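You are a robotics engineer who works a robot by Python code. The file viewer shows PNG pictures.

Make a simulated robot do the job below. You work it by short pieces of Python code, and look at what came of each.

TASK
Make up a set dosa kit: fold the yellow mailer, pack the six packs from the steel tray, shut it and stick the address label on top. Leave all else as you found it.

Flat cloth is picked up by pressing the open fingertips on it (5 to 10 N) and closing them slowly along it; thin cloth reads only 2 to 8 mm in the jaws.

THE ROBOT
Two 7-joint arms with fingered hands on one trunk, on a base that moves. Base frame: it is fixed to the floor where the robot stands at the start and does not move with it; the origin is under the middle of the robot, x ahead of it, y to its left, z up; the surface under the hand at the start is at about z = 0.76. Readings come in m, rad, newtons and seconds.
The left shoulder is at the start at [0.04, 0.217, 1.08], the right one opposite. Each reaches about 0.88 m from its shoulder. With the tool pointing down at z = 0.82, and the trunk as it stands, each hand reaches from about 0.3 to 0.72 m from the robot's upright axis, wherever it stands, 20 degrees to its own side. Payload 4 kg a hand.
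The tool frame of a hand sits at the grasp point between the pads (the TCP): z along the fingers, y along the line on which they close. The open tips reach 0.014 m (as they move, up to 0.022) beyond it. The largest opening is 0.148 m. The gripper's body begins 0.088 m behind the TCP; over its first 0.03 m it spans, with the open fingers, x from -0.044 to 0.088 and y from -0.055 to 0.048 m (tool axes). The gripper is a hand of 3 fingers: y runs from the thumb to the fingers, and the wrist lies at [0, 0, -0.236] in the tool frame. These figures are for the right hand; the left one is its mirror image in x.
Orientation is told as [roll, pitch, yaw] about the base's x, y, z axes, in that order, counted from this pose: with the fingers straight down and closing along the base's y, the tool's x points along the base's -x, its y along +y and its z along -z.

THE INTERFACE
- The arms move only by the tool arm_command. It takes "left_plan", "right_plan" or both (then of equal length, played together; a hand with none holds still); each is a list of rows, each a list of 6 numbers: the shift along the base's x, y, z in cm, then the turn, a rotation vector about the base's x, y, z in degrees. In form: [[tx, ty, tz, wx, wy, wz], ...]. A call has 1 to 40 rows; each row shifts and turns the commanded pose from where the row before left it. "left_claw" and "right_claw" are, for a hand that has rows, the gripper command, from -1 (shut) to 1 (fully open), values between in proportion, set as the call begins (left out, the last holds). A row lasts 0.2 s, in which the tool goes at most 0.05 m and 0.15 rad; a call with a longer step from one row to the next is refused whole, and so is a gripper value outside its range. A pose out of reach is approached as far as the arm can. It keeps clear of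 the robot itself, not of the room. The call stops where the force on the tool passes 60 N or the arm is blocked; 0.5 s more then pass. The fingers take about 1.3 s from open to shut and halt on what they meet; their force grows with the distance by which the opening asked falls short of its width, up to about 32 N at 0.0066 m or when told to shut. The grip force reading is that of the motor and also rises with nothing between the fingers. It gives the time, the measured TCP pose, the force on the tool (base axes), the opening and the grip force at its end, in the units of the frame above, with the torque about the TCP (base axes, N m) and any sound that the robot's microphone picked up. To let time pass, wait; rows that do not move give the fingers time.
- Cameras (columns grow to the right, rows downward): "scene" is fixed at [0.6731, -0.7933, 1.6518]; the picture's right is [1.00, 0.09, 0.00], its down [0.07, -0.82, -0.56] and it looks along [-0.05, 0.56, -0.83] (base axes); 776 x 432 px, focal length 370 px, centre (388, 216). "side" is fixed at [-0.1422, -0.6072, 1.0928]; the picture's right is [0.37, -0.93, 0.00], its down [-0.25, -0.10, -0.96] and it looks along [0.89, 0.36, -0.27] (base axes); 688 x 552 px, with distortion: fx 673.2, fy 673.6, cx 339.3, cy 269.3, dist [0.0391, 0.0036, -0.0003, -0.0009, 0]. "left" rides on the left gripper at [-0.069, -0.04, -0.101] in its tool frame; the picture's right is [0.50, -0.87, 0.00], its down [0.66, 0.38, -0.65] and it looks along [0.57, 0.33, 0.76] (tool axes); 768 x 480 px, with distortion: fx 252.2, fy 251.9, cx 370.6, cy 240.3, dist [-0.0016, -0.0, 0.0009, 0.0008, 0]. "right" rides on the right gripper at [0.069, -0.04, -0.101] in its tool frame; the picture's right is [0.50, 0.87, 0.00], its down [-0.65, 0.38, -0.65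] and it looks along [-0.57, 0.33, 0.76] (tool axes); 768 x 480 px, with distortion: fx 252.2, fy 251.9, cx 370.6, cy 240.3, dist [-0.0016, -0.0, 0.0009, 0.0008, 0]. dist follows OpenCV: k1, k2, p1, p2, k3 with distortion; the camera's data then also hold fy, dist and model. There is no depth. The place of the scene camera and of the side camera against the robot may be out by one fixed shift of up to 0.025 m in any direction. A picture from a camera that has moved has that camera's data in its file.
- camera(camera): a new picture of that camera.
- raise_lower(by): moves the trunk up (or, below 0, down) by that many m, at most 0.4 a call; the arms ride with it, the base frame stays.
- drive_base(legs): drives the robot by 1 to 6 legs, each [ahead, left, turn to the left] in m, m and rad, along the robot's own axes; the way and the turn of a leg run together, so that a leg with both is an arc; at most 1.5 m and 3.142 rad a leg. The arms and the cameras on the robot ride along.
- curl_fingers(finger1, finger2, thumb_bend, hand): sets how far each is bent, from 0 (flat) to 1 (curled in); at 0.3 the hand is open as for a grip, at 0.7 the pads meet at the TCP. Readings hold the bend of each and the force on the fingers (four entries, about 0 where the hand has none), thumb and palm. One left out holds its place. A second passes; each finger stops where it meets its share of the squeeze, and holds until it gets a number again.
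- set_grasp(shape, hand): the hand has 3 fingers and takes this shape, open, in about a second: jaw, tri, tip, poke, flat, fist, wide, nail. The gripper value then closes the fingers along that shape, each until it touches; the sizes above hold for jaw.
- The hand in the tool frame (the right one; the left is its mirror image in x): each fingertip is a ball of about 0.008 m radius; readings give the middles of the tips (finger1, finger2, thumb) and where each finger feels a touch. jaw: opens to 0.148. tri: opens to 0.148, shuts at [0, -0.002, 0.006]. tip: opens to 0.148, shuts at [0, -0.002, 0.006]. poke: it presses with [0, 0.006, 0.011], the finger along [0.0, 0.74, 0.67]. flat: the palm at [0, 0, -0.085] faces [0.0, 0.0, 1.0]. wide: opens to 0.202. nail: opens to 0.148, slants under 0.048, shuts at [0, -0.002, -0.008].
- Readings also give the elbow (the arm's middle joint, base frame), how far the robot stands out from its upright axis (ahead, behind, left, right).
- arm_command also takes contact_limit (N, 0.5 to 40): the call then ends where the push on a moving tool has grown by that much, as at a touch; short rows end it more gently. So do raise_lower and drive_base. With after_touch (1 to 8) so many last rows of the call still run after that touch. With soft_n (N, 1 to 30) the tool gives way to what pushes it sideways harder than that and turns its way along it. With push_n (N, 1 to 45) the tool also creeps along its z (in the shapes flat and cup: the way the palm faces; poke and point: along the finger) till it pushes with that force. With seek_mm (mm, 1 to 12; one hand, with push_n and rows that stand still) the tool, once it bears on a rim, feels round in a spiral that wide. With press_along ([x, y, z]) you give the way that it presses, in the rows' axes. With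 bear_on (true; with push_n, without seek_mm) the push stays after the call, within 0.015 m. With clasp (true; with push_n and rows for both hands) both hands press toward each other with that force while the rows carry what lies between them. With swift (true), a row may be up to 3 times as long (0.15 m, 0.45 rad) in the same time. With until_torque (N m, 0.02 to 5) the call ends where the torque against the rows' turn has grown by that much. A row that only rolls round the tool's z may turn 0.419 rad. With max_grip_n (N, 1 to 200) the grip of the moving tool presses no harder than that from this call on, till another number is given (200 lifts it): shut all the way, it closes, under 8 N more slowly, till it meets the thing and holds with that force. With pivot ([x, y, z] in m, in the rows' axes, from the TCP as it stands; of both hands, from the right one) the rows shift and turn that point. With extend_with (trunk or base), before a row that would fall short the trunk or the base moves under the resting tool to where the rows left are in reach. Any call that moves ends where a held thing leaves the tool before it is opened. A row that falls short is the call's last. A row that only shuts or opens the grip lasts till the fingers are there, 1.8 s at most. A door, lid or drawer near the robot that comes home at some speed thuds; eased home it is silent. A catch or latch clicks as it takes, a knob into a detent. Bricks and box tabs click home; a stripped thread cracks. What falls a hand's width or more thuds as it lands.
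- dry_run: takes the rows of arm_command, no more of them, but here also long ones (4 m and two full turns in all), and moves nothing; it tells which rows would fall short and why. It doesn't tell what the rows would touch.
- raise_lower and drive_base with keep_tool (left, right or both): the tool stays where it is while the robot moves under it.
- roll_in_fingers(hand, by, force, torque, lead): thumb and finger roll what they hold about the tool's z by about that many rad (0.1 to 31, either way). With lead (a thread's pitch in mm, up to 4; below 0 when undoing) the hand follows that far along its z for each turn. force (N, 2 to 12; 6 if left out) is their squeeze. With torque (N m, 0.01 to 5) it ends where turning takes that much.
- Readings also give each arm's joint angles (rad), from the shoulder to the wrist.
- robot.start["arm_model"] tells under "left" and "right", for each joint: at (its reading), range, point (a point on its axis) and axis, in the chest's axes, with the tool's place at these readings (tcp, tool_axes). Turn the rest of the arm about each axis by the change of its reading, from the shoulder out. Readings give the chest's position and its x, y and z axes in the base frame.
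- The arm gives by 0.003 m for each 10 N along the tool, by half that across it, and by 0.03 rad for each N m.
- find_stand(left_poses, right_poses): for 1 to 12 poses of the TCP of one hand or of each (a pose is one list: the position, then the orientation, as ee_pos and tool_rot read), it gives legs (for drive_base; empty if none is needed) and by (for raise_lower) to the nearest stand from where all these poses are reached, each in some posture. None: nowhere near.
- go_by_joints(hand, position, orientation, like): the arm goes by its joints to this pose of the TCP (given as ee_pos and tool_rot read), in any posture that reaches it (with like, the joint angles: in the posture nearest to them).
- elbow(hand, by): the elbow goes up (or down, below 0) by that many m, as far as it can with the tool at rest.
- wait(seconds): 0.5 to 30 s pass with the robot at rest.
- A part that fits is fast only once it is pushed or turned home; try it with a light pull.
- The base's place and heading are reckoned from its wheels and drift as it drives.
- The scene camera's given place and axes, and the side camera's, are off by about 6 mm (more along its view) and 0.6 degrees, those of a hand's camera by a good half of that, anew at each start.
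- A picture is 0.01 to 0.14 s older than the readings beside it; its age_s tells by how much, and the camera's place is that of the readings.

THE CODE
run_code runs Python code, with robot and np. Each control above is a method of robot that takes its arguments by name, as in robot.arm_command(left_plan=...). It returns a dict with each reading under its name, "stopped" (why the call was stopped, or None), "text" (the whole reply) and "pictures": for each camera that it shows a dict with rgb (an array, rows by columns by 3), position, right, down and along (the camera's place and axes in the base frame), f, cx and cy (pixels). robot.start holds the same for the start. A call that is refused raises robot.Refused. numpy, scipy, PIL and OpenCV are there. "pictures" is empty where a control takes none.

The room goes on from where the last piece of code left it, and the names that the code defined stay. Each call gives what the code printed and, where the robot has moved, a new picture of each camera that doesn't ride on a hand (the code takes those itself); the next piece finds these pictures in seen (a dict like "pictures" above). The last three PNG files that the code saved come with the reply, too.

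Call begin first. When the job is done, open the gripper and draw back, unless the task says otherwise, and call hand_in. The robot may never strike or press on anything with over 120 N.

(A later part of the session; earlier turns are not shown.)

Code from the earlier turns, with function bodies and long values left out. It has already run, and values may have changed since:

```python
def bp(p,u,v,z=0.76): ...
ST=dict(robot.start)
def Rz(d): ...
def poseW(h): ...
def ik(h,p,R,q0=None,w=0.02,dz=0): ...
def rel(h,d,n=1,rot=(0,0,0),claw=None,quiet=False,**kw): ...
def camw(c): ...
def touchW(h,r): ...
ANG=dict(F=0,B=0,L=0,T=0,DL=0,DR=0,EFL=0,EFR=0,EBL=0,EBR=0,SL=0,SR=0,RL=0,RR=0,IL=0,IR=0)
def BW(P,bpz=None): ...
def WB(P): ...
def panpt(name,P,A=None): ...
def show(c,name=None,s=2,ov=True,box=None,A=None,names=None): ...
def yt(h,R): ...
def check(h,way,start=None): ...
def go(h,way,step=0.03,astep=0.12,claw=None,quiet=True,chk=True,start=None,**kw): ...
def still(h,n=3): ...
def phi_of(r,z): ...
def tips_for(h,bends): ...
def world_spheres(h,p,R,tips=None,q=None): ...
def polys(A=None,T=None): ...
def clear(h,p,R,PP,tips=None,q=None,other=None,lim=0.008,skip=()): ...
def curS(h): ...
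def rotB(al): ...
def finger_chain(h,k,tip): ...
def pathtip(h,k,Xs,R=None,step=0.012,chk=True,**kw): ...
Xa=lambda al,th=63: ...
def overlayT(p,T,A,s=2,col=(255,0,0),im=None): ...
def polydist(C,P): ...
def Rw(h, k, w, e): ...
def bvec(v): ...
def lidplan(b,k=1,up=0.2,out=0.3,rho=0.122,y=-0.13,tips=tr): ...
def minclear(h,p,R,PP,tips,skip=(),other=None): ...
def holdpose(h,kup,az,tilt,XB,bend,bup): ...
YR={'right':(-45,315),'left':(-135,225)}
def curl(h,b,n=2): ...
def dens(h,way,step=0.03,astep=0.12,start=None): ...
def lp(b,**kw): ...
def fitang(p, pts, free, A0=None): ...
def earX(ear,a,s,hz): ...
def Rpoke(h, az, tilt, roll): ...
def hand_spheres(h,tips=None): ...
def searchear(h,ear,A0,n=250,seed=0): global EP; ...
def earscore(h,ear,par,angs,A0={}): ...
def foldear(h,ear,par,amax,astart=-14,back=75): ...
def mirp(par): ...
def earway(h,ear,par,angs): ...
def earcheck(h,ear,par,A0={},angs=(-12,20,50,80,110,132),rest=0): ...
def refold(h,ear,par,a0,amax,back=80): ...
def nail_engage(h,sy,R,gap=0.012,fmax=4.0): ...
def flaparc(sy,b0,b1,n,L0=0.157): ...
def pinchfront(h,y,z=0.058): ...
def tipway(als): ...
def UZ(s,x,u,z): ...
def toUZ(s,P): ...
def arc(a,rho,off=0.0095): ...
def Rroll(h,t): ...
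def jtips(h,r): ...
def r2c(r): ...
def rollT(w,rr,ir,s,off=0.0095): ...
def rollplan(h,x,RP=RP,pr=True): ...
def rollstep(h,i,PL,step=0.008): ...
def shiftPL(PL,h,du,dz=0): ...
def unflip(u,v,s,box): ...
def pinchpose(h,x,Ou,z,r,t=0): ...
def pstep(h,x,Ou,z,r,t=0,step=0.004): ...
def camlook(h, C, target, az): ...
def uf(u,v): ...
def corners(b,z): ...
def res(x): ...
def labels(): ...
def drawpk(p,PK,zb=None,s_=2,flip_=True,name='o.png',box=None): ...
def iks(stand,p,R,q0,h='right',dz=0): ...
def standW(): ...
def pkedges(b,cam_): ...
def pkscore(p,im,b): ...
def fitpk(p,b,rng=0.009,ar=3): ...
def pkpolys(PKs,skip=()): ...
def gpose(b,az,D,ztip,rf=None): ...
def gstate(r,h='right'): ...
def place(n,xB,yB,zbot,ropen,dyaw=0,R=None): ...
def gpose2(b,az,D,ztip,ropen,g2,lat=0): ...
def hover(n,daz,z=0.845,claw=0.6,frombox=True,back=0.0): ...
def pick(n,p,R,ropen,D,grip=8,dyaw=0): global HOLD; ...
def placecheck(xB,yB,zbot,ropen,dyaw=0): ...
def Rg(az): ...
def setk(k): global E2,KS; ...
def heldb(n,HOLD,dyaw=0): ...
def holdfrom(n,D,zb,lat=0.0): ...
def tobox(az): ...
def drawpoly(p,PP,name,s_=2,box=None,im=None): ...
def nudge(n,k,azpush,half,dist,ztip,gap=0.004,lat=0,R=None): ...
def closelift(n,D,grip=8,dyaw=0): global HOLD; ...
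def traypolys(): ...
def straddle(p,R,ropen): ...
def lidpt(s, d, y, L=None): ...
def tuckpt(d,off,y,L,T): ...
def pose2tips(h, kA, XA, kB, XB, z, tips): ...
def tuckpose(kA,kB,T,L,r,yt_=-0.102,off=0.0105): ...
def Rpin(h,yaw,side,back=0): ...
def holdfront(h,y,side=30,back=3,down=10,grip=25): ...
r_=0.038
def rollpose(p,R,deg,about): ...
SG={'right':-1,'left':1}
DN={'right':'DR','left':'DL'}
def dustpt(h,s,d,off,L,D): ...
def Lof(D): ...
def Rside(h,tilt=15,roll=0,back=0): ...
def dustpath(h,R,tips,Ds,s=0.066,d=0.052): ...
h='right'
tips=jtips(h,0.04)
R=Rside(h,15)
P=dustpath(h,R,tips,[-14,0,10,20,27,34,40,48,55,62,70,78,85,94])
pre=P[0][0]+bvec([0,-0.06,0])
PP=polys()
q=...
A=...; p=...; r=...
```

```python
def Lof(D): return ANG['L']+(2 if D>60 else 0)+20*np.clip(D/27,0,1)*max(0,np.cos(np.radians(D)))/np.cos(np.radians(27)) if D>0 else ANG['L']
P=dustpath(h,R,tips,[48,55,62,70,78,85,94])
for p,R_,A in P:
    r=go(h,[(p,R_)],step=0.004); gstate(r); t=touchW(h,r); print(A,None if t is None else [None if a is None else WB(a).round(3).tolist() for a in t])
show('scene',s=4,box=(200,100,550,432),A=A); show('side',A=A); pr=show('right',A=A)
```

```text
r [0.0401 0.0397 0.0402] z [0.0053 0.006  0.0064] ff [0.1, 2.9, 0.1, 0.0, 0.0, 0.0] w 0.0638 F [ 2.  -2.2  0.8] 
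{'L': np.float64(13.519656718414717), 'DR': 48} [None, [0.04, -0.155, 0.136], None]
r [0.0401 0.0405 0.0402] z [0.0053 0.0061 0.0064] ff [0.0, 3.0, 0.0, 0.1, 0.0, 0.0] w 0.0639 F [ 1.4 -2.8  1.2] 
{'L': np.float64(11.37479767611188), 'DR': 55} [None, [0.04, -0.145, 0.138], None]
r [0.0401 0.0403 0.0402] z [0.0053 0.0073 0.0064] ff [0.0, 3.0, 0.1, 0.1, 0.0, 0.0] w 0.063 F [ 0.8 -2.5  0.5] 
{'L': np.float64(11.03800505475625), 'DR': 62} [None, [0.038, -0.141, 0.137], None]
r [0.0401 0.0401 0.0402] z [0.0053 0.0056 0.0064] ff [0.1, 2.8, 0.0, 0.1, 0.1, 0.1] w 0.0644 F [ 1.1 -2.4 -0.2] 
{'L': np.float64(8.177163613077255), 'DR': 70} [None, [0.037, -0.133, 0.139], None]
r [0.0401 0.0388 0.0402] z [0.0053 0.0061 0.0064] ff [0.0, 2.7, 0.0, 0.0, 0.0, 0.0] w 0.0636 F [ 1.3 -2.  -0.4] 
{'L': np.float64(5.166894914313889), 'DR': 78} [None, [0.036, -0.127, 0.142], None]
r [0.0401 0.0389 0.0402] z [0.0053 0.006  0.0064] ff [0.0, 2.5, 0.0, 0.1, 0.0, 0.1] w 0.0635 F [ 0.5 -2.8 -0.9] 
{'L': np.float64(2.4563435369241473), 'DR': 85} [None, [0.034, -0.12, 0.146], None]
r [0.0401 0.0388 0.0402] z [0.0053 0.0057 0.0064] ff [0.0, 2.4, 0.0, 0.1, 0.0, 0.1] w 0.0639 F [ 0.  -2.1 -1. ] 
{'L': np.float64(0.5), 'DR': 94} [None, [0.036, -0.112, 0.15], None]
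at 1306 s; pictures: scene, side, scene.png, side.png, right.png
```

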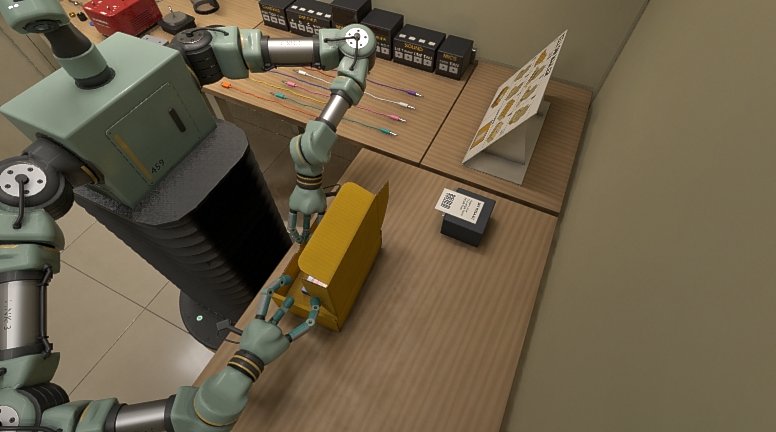

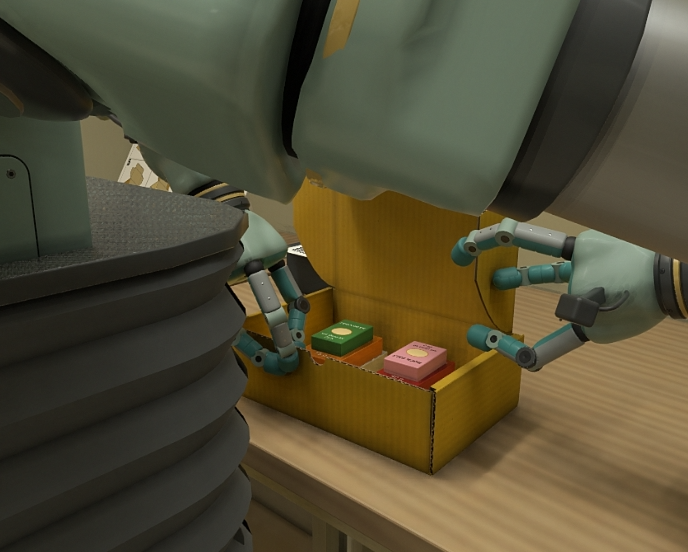

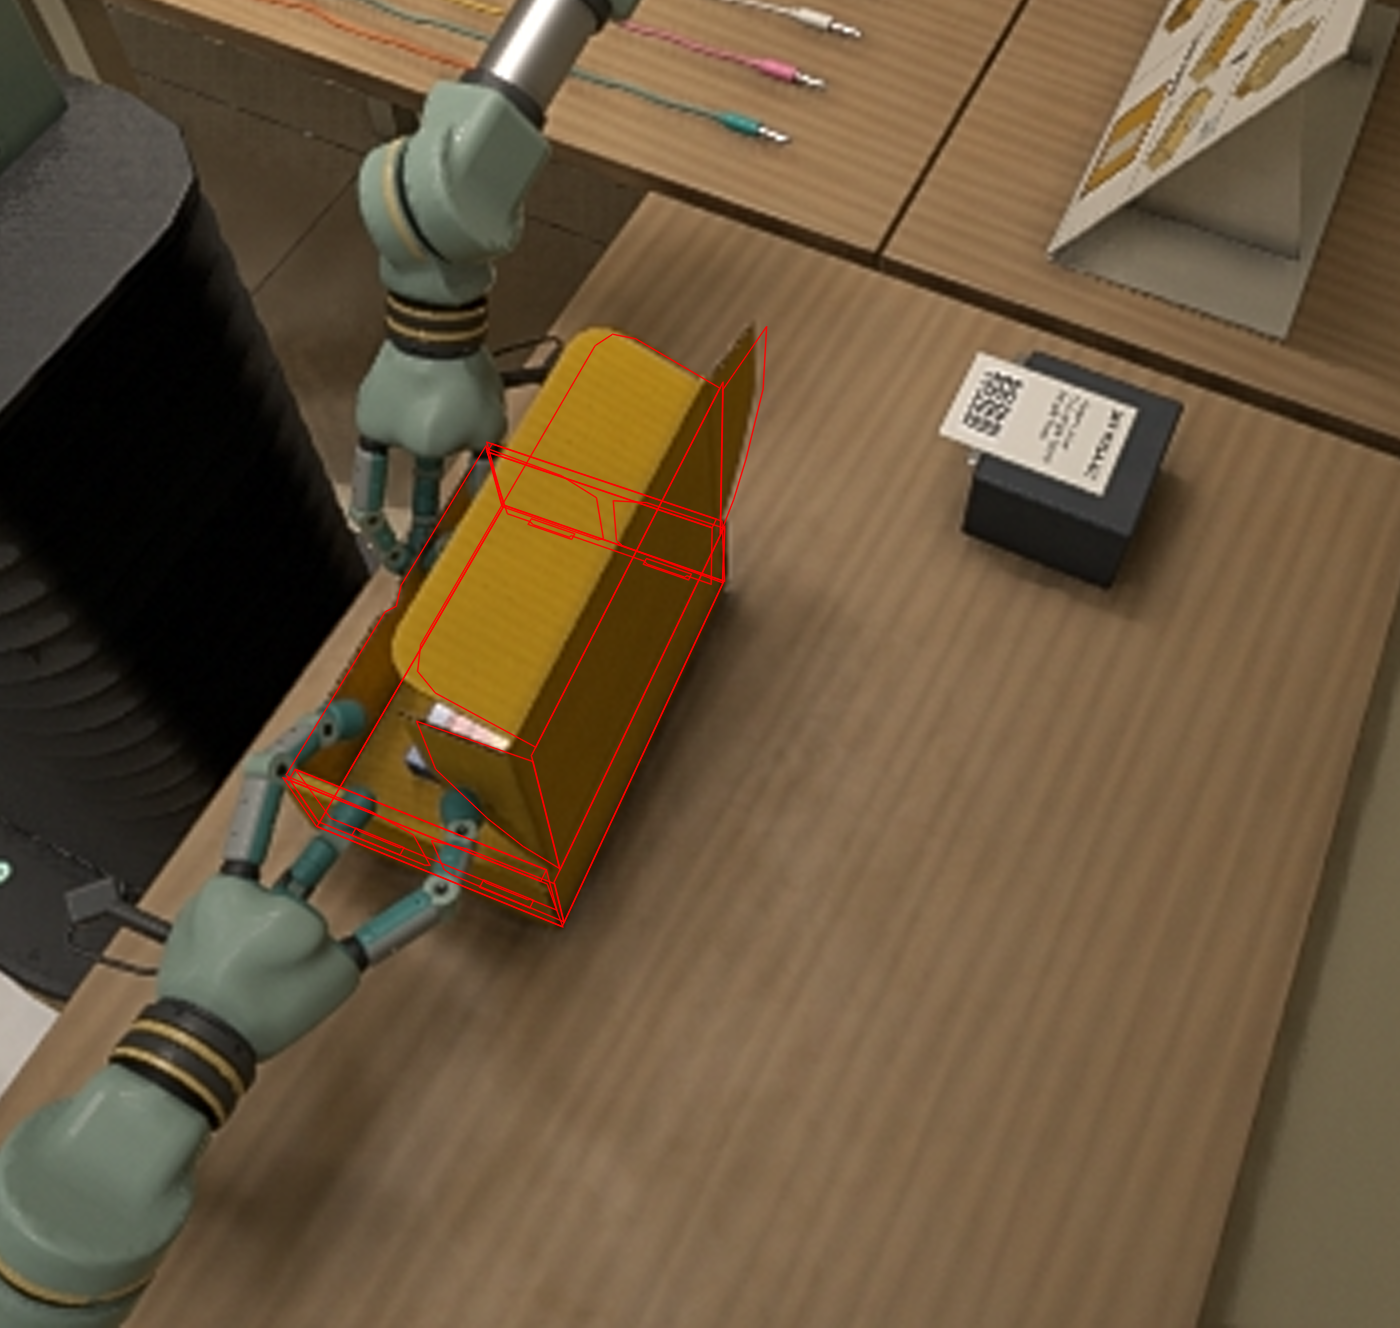

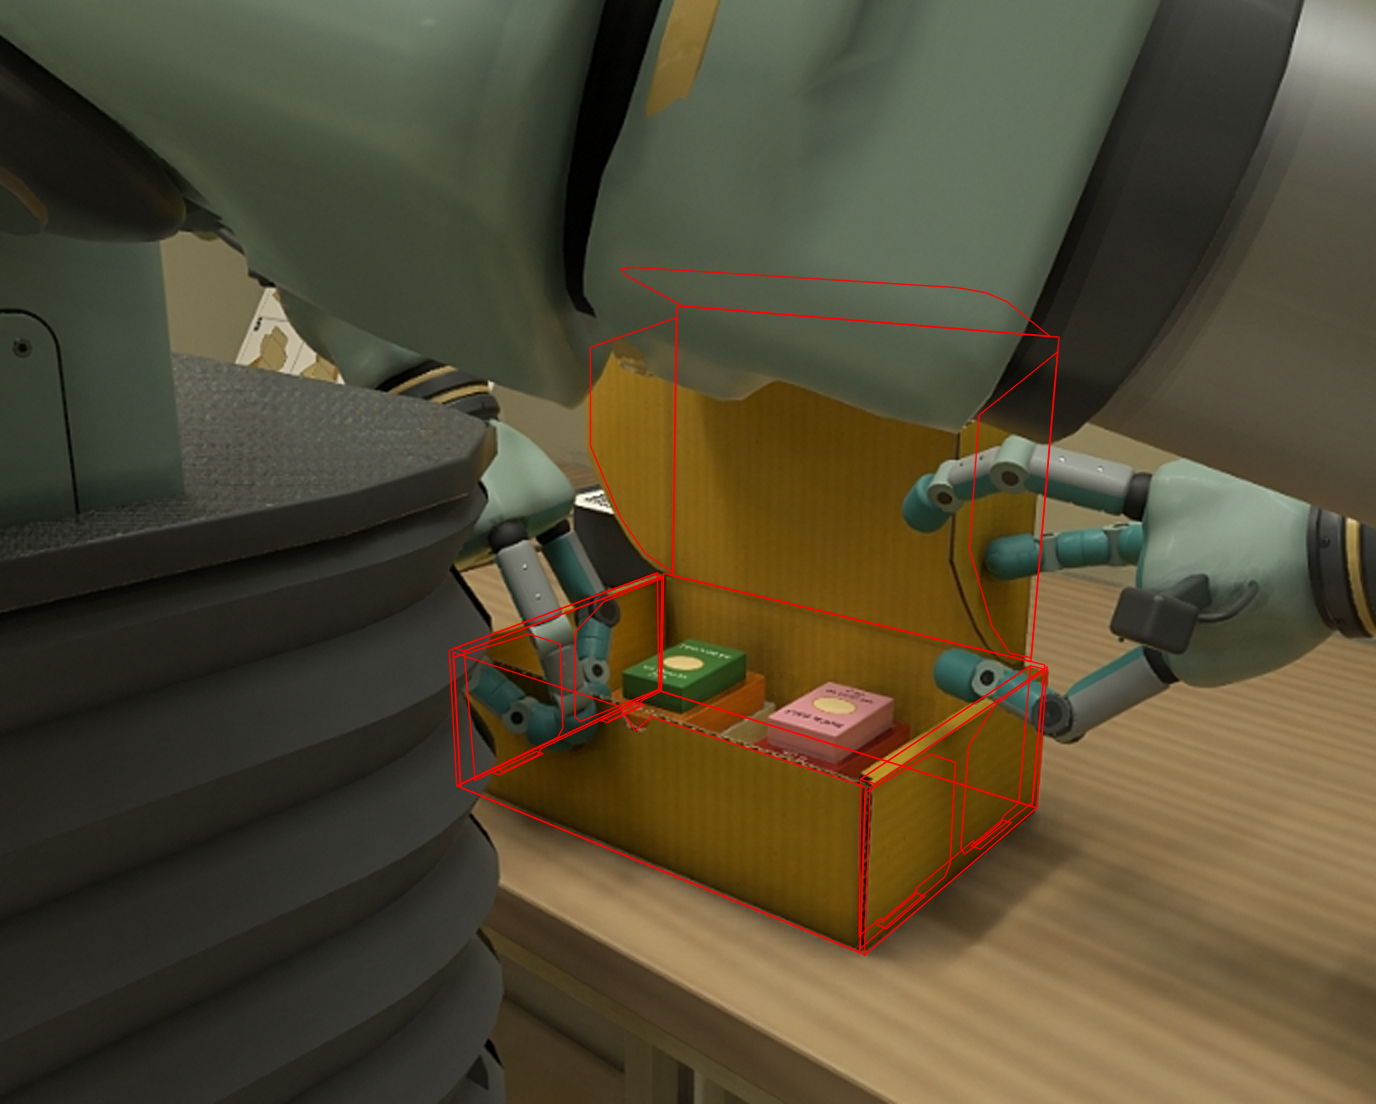

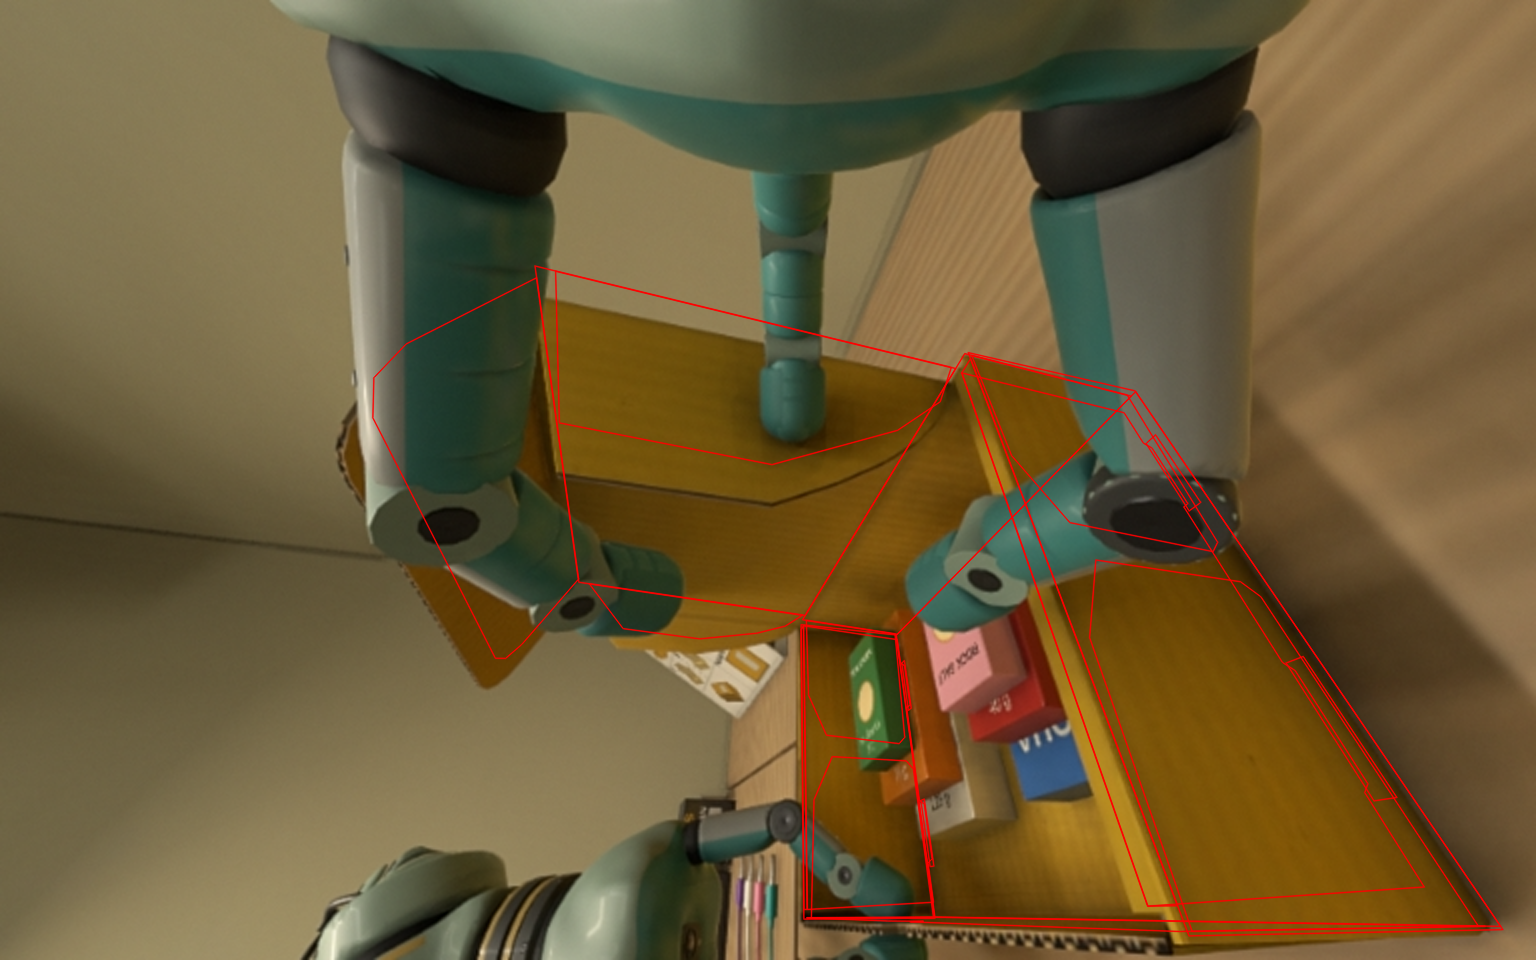

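```python
p,R=poseW('right')
r=go('right',[(p+bvec([0.002,-0.035,0]),R),(p+bvec([0.0,-0.10,0.01]),R)],step=0.008); gstate(r)
def release(h,up=0.08):
    r=rel(h,[0,0,0.001],n=1,quiet=True); r=rel(h,[0,0,0],n=2,claw=-0.45,quiet=True); r=still(h,3); gstate(r,h)
    p,R=poseW(h); r=go(h,[(p+[0,0,up],R)],step=0.012,chk=False); gstate(r,h)
release('left')
A={'L':1,'DR':68}
show('scene',s=4,box=(200,100,550,432),A=A); pl=show('left',A=A); pr=show('right',A=A)
```

```text
r [0.0401 0.0397 0.0402] z [0.0053 0.0067 0.0064] ff [0.0, 0.0, 0.0, 0.1, 0.0, 0.0] w 0.0639 F [-0.6  0.6  0.1] 
r [0.0285 0.0275 0.0276] z [0.0063 0.0056 0.0062] ff [0.0, 0.1, 0.1, 0.0, 0.1, 0.1] w 0.0398 F [-0.3 -0.2 -0.2] 
r [0.0285 0.0275 0.0276] z [0.0063 0.0056 0.0062] ff [0.0, 0.0, 0.1, 0.0, 0.0, 0.1] w 0.0398 F [ 0.2 -0.3 -0.3]
at 1315 s; pictures: scene, side, scene.png, left.png, right.png
```

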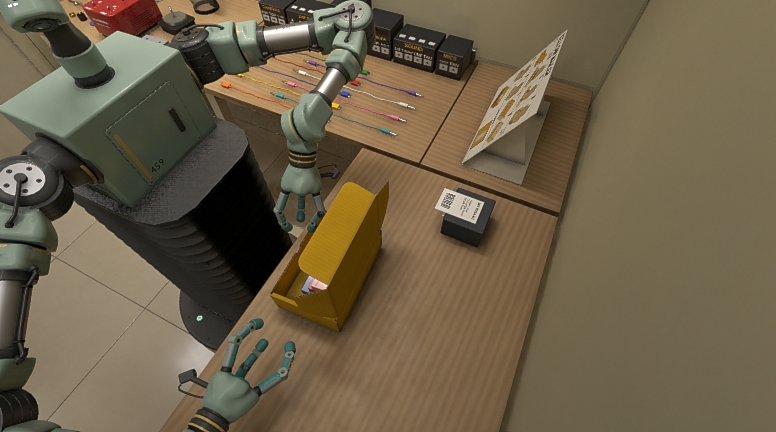

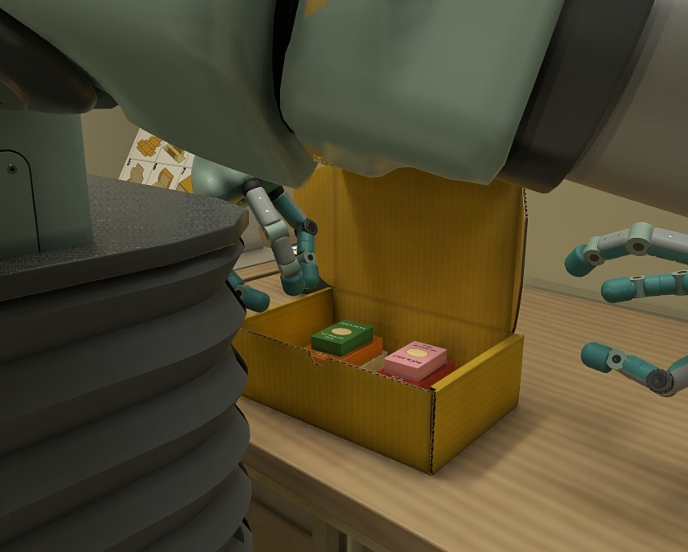

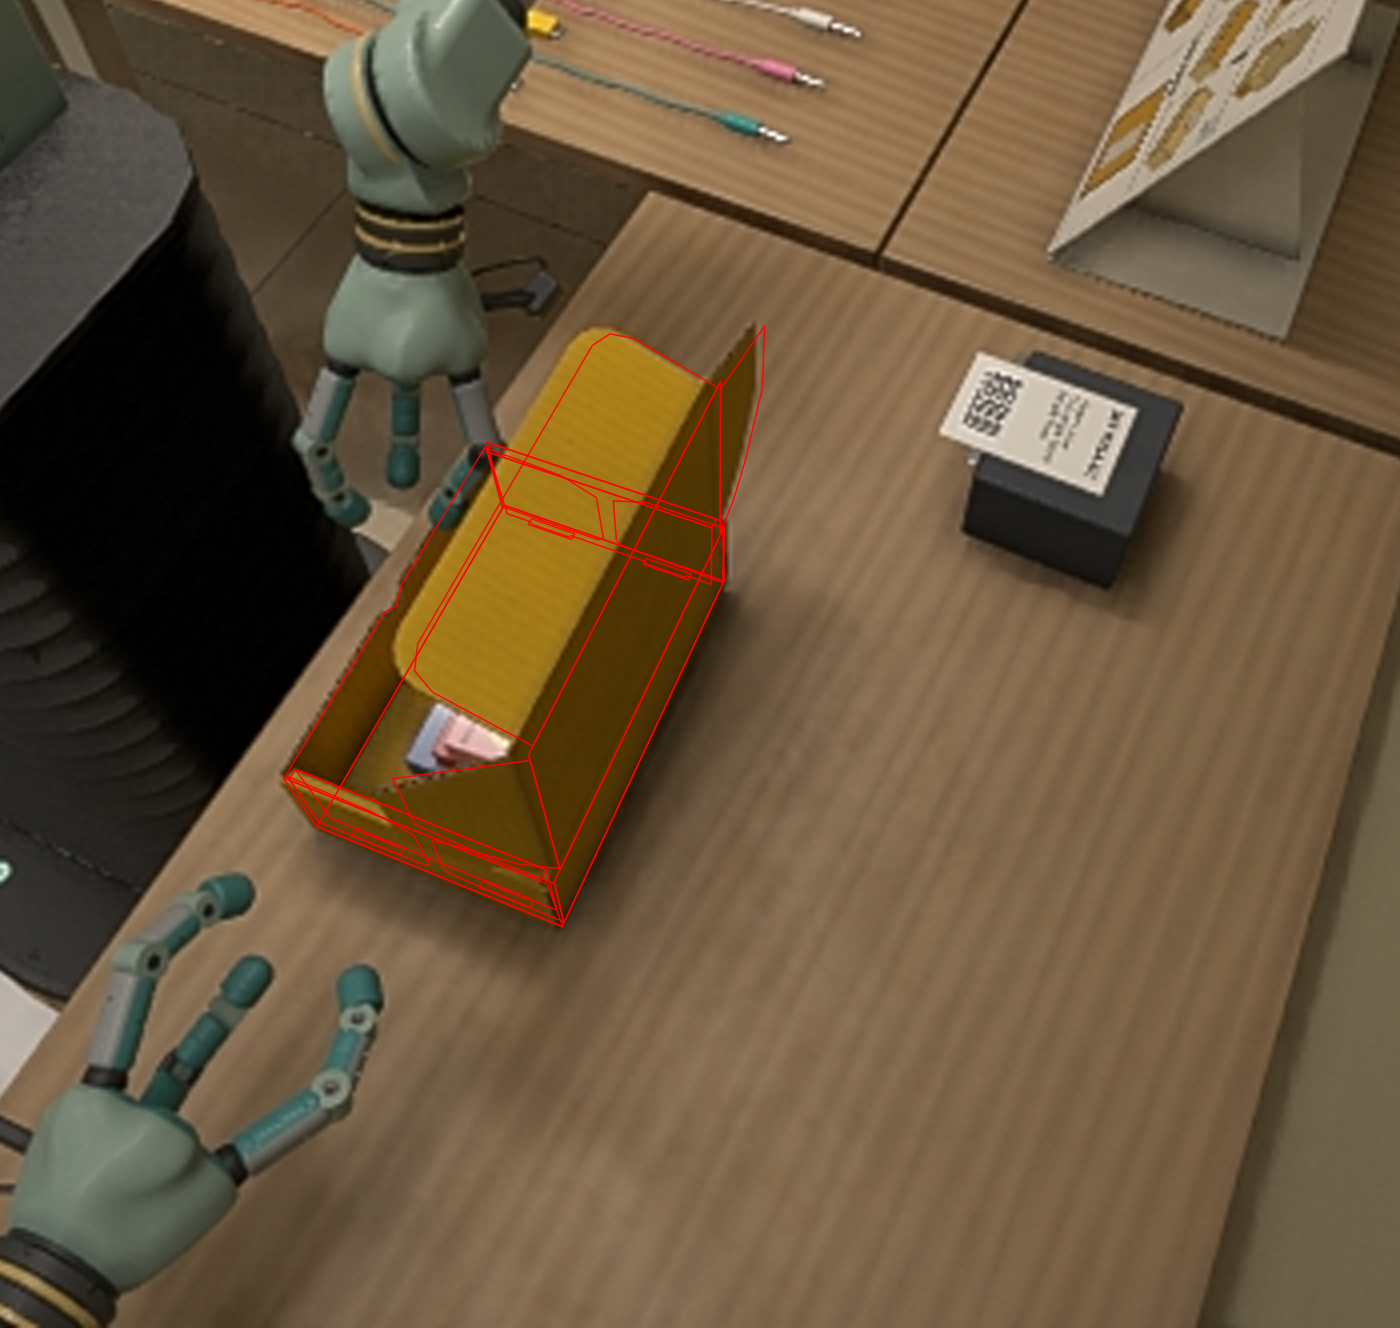

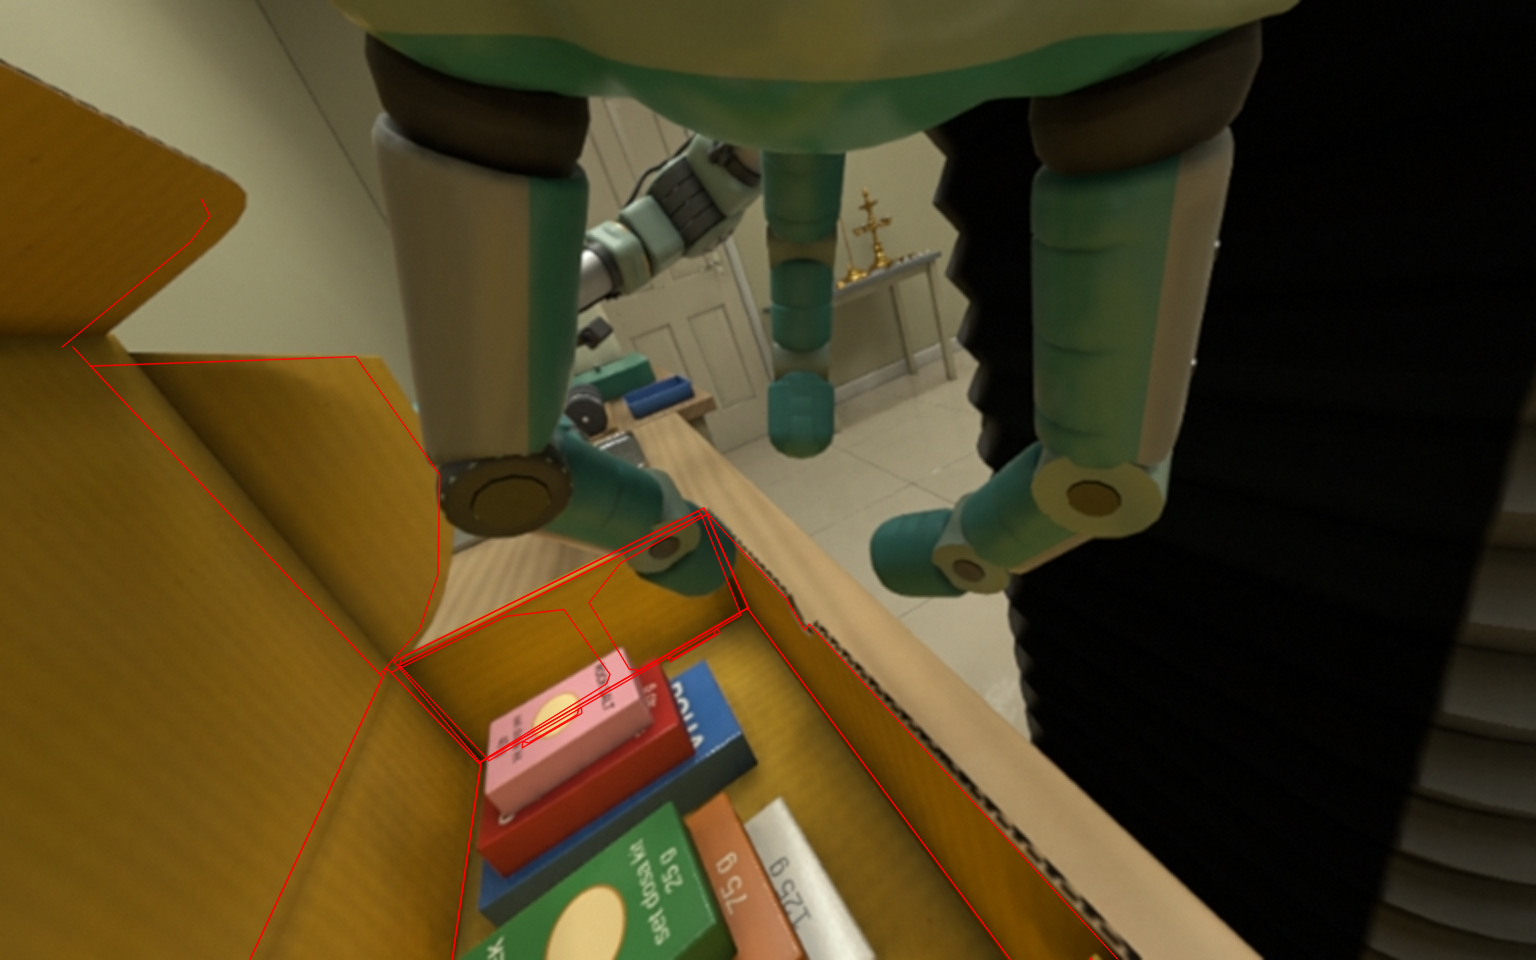

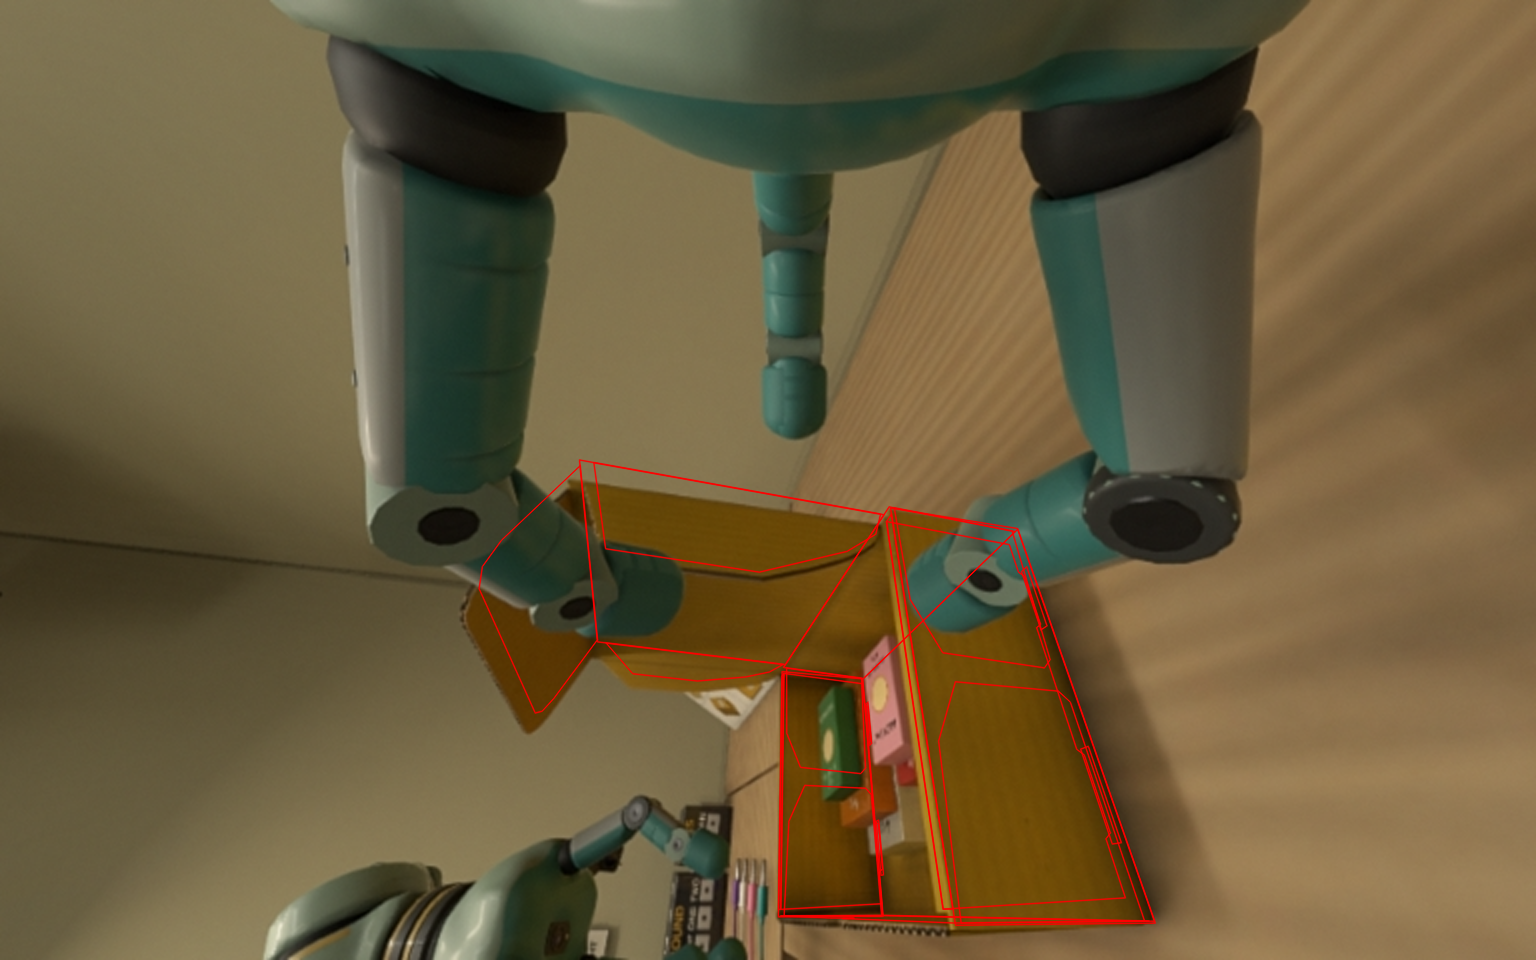

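```python
ANG.update(L=5,DR=63,T=69)
ps=camw('scene')
for uv in [(462.5,163.7),(520,184),(550,101)]: print(bp(ps,uv[0],uv[1],0.76))
def Lof(D): return ANG['L']+(2 if D>60 else 0)+19*np.clip(D/27,0,1)*max(0,np.cos(np.radians(D)))/np.cos(np.radians(27)) if D>0 else ANG['L']
h='left'; tips=jtips(h,0.04); R=Rside(h,15); q=None
print(yt(h,R),yt(h,poseW(h)[1]),YR)
RH=Rpin('right',90,30,8); pH=BW([-0.0865,-0.04,0.061])-RH@[0,0,0.006]
qH=ik('right',pH,RH)[0]; print(qH.round(2))
P=dustpath(h,R,tips,[-14,0,10,20,27,34,40,48,55,62,70,78,85,94],s=0.064,d=0.053)
pre=P[0][0]+bvec([0,0.06,0]); wayL=[(poseW(h)[0]+[0,0.14,0.02],poseW(h)[1]),(pre,R)]
PP=polys()
for pp,RR in dens(h,wayL+[(P[0][0],R)],0.02,0.2):
    q,e1,e2=ik(h,pp,RR,q); c=clear(h,pp,RR,PP,tips,q,lim=0.012); C,rad,nm=world_spheres(h,pp,RR,tips,q)
    if c: print(WB(pp).round(3),c)
i=np.argmax(C[:,1]); print('far',[(nm[i],C[i].round(3).tolist()) for i in range(len(C)) if nm[i] in('wrist','forearm')])
print(check(h,wayL+[(P[0][0],R)]))
for p,R,A in P:
    q,e1,e2=ik(h,p,R,q); PP=polys(A)
    print({k:round(float(v),1) for k,v in A.items()},WB(p+R@tips[1]).round(3),q.round(2),round(e1,4),clear(h,p,R,PP,tips,q,other=world_spheres('right',pH,RH,jtips('right',0.01),qH)),'|',clear('right',pH,RH,{k:PP[k] for k in('L','T','DR')},jtips('right',0.01),qH,lim=0.02))
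```

```text
[0.6699 0.5142 0.76  ]
[0.8569 0.5097 0.76  ]
[0.8597 0.9424 0.76  ]
(np.float64(213.7), array([-1.3063, -0.0845, -0.    ])) (np.float64(92.47655756599357), array([-0.5212, -0.0834, -0.    ])) {'right': (-45, 315), 'left': (-135, 225)}
[ 1.19  0.76 -1.52  2.23 -2.3   1.22  1.06]
far [('wrist', [0.53, 0.37, 0.957]), ('wrist', [0.528, 0.409, 0.967]), ('forearm', [0.492, 0.418, 0.983]), ('forearm', [0.458, 0.43, 0.999]), ('forearm', [0.424, 0.442, 1.015]), ('forearm', [0.39, 0.454, 1.031]), ('forearm', [0.356, 0.467, 1.047]), ('forearm', [0.322, 0.479, 1.063]), ('forearm', [0.288, 0.491, 1.08])]
every row is in reach
{'L': 5.0, 'DL': -14.0} [0.107 0.167 0.142] [ 1.34  0.91 -1.78  1.36 -0.43  1.16  1.45] 0.0 f1tip/DL 1, f1dist/DL 1, f1mid/DL 8 | 
{'L': 5.0, 'DL': 0.0} [0.095 0.171 0.142] [ 1.33  0.95 -1.78  1.42 -0.43  1.13  1.45] 0.0 f1tip/DL 1, f1dist/DL 2 | 
{'L': 12.8, 'DL': 10.0} [0.077 0.171 0.14 ] [ 1.33  0.99 -1.79  1.5  -0.42  1.08  1.46] 0.0 f1tip/DL 0, f1dist/DL 3 | 
{'L': 19.8, 'DL': 20.0} [0.06  0.171 0.136] [ 1.31  1.02 -1.79  1.57 -0.41  1.04  1.46] 0.0 f1tip/DL 1, f1dist/DL 4 | 
{'L': 24.0, 'DL': 27.0} [0.05  0.169 0.131] [ 1.3   1.04 -1.79  1.6  -0.4   1.01  1.46] 0.0 f1tip/DL 1, f1dist/DL 4 | 
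{'L': 22.7, 'DL': 34.0} [0.045 0.167 0.13 ] [ 1.29  1.05 -1.79  1.62 -0.4   0.99  1.46] 0.0 f1tip/DL 0, f1dist/DL 5 | 
{'L': 21.3, 'DL': 40.0} [0.042 0.164 0.129] [ 1.29  1.05 -1.79  1.64 -0.4   0.97  1.46] 0.0 f1tip/DL 0, f1dist/DL 5 | 
{'L': 19.3, 'DL': 48.0} [0.038 0.16  0.129] [ 1.29  1.05 -1.79  1.66 -0.39  0.95  1.47] 0.0 f1tip/DL 0, f1dist/DL 5 | 
{'L': 17.2, 'DL': 55.0} [0.035 0.156 0.13 ] [ 1.29  1.05 -1.79  1.68 -0.39  0.92  1.48] 0.0 f1tip/DL 0, f1dist/DL 5 | 
{'L': 17.0, 'DL': 62.0} [0.031 0.151 0.129] [ 1.28  1.05 -1.79  1.71 -0.38  0.9   1.49] 0.0 f1tip/DL 1, f1dist/DL 5 | 
{'L': 14.3, 'DL': 70.0} [0.029 0.145 0.131] [ 1.29  1.05 -1.79  1.72 -0.38  0.87  1.5 ] 0.0 f1tip/DL 0, f1dist/DL 5 | 
{'L': 11.4, 'DL': 78.0} [0.029 0.138 0.133] [ 1.29  1.04 -1.79  1.74 -0.37  0.85  1.52] 0.0 f1tip/DL 0, f1dist/DL 5 | 
{'L': 8.9, 'DL': 85.0} [0.029 0.132 0.135] [ 1.3   1.03 -1.8   1.75 -0.37  0.83  1.53] 0.0 f1tip/DL 0, f1dist/DL 5 | 
{'L': 7.0, 'DL': 94.0} [0.029 0.123 0.137] [ 1.3   1.02 -1.8   1.76 -0.36  0.8   1.55] 0.0 f1tip/DL 1, f1dist/DL 4 |
at 1315 s; pictures: scene, side
```

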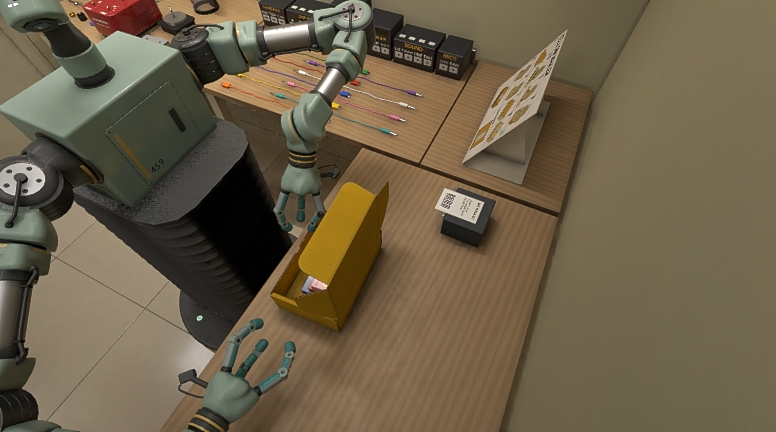

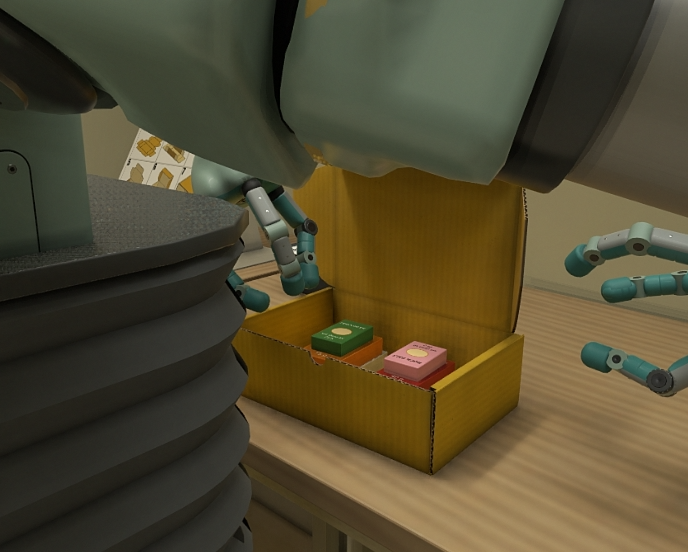

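```python
go('left',wayL,claw=r2c(0.04)); print(ST['left_joint angles'])
PP=polys(); q=None
wayR=[(BW([-0.09,-0.2,0.16]),RH),(pH+[0,0,0.075],RH),(pH,RH)]
bad=False
for pp,RR in dens('right',wayR,0.02,0.2):
    q,e1,e2=ik('right',pp,RR,q); c=clear('right',pp,RR,{k:v for k,v in PP.items() if k!='F'},jtips('right',0.035),q,lim=0.008)
    if c: print(WB(pp).round(3),c); bad=True
print(check('right',wayR))
if not bad:
    go('right',wayR[:1],claw=-0.4); holdfront('right',-0.04,side=30,back=8)
show('scene',s=4,box=(200,100,550,432)); pl=show('left'); pr=show('right')
```

```text
[1.382, 0.983, -1.848, 1.271, -0.454, 1.361, 1.326]
every row is in reach
tip [[0.3971, -0.0481, 0.8219], [0.3966, -0.0396, 0.8267], [0.4109, -0.0441, 0.8245]] F [0.  0.3 0. ] ff [0.0, 0.0, 23.1, 0.0] touch [None, None, [0.4052, -0.0446, 0.8243]]  []
w 0.0036 25.2
tip [[0.397, -0.0494, 0.8207], [0.3965, -0.0409, 0.8255], [0.4108, -0.0454, 0.8233]] F [-1.8 -1.1  8. ] ff [0.1, 0.0, 24.2, 0.1] touch [None, None, [0.4053, -0.0451, 0.8231]]  []
TCP B [-0.0891 -0.0434  0.0659]
at 1340 s; pictures: scene, side, scene.png, left.png, right.png
```

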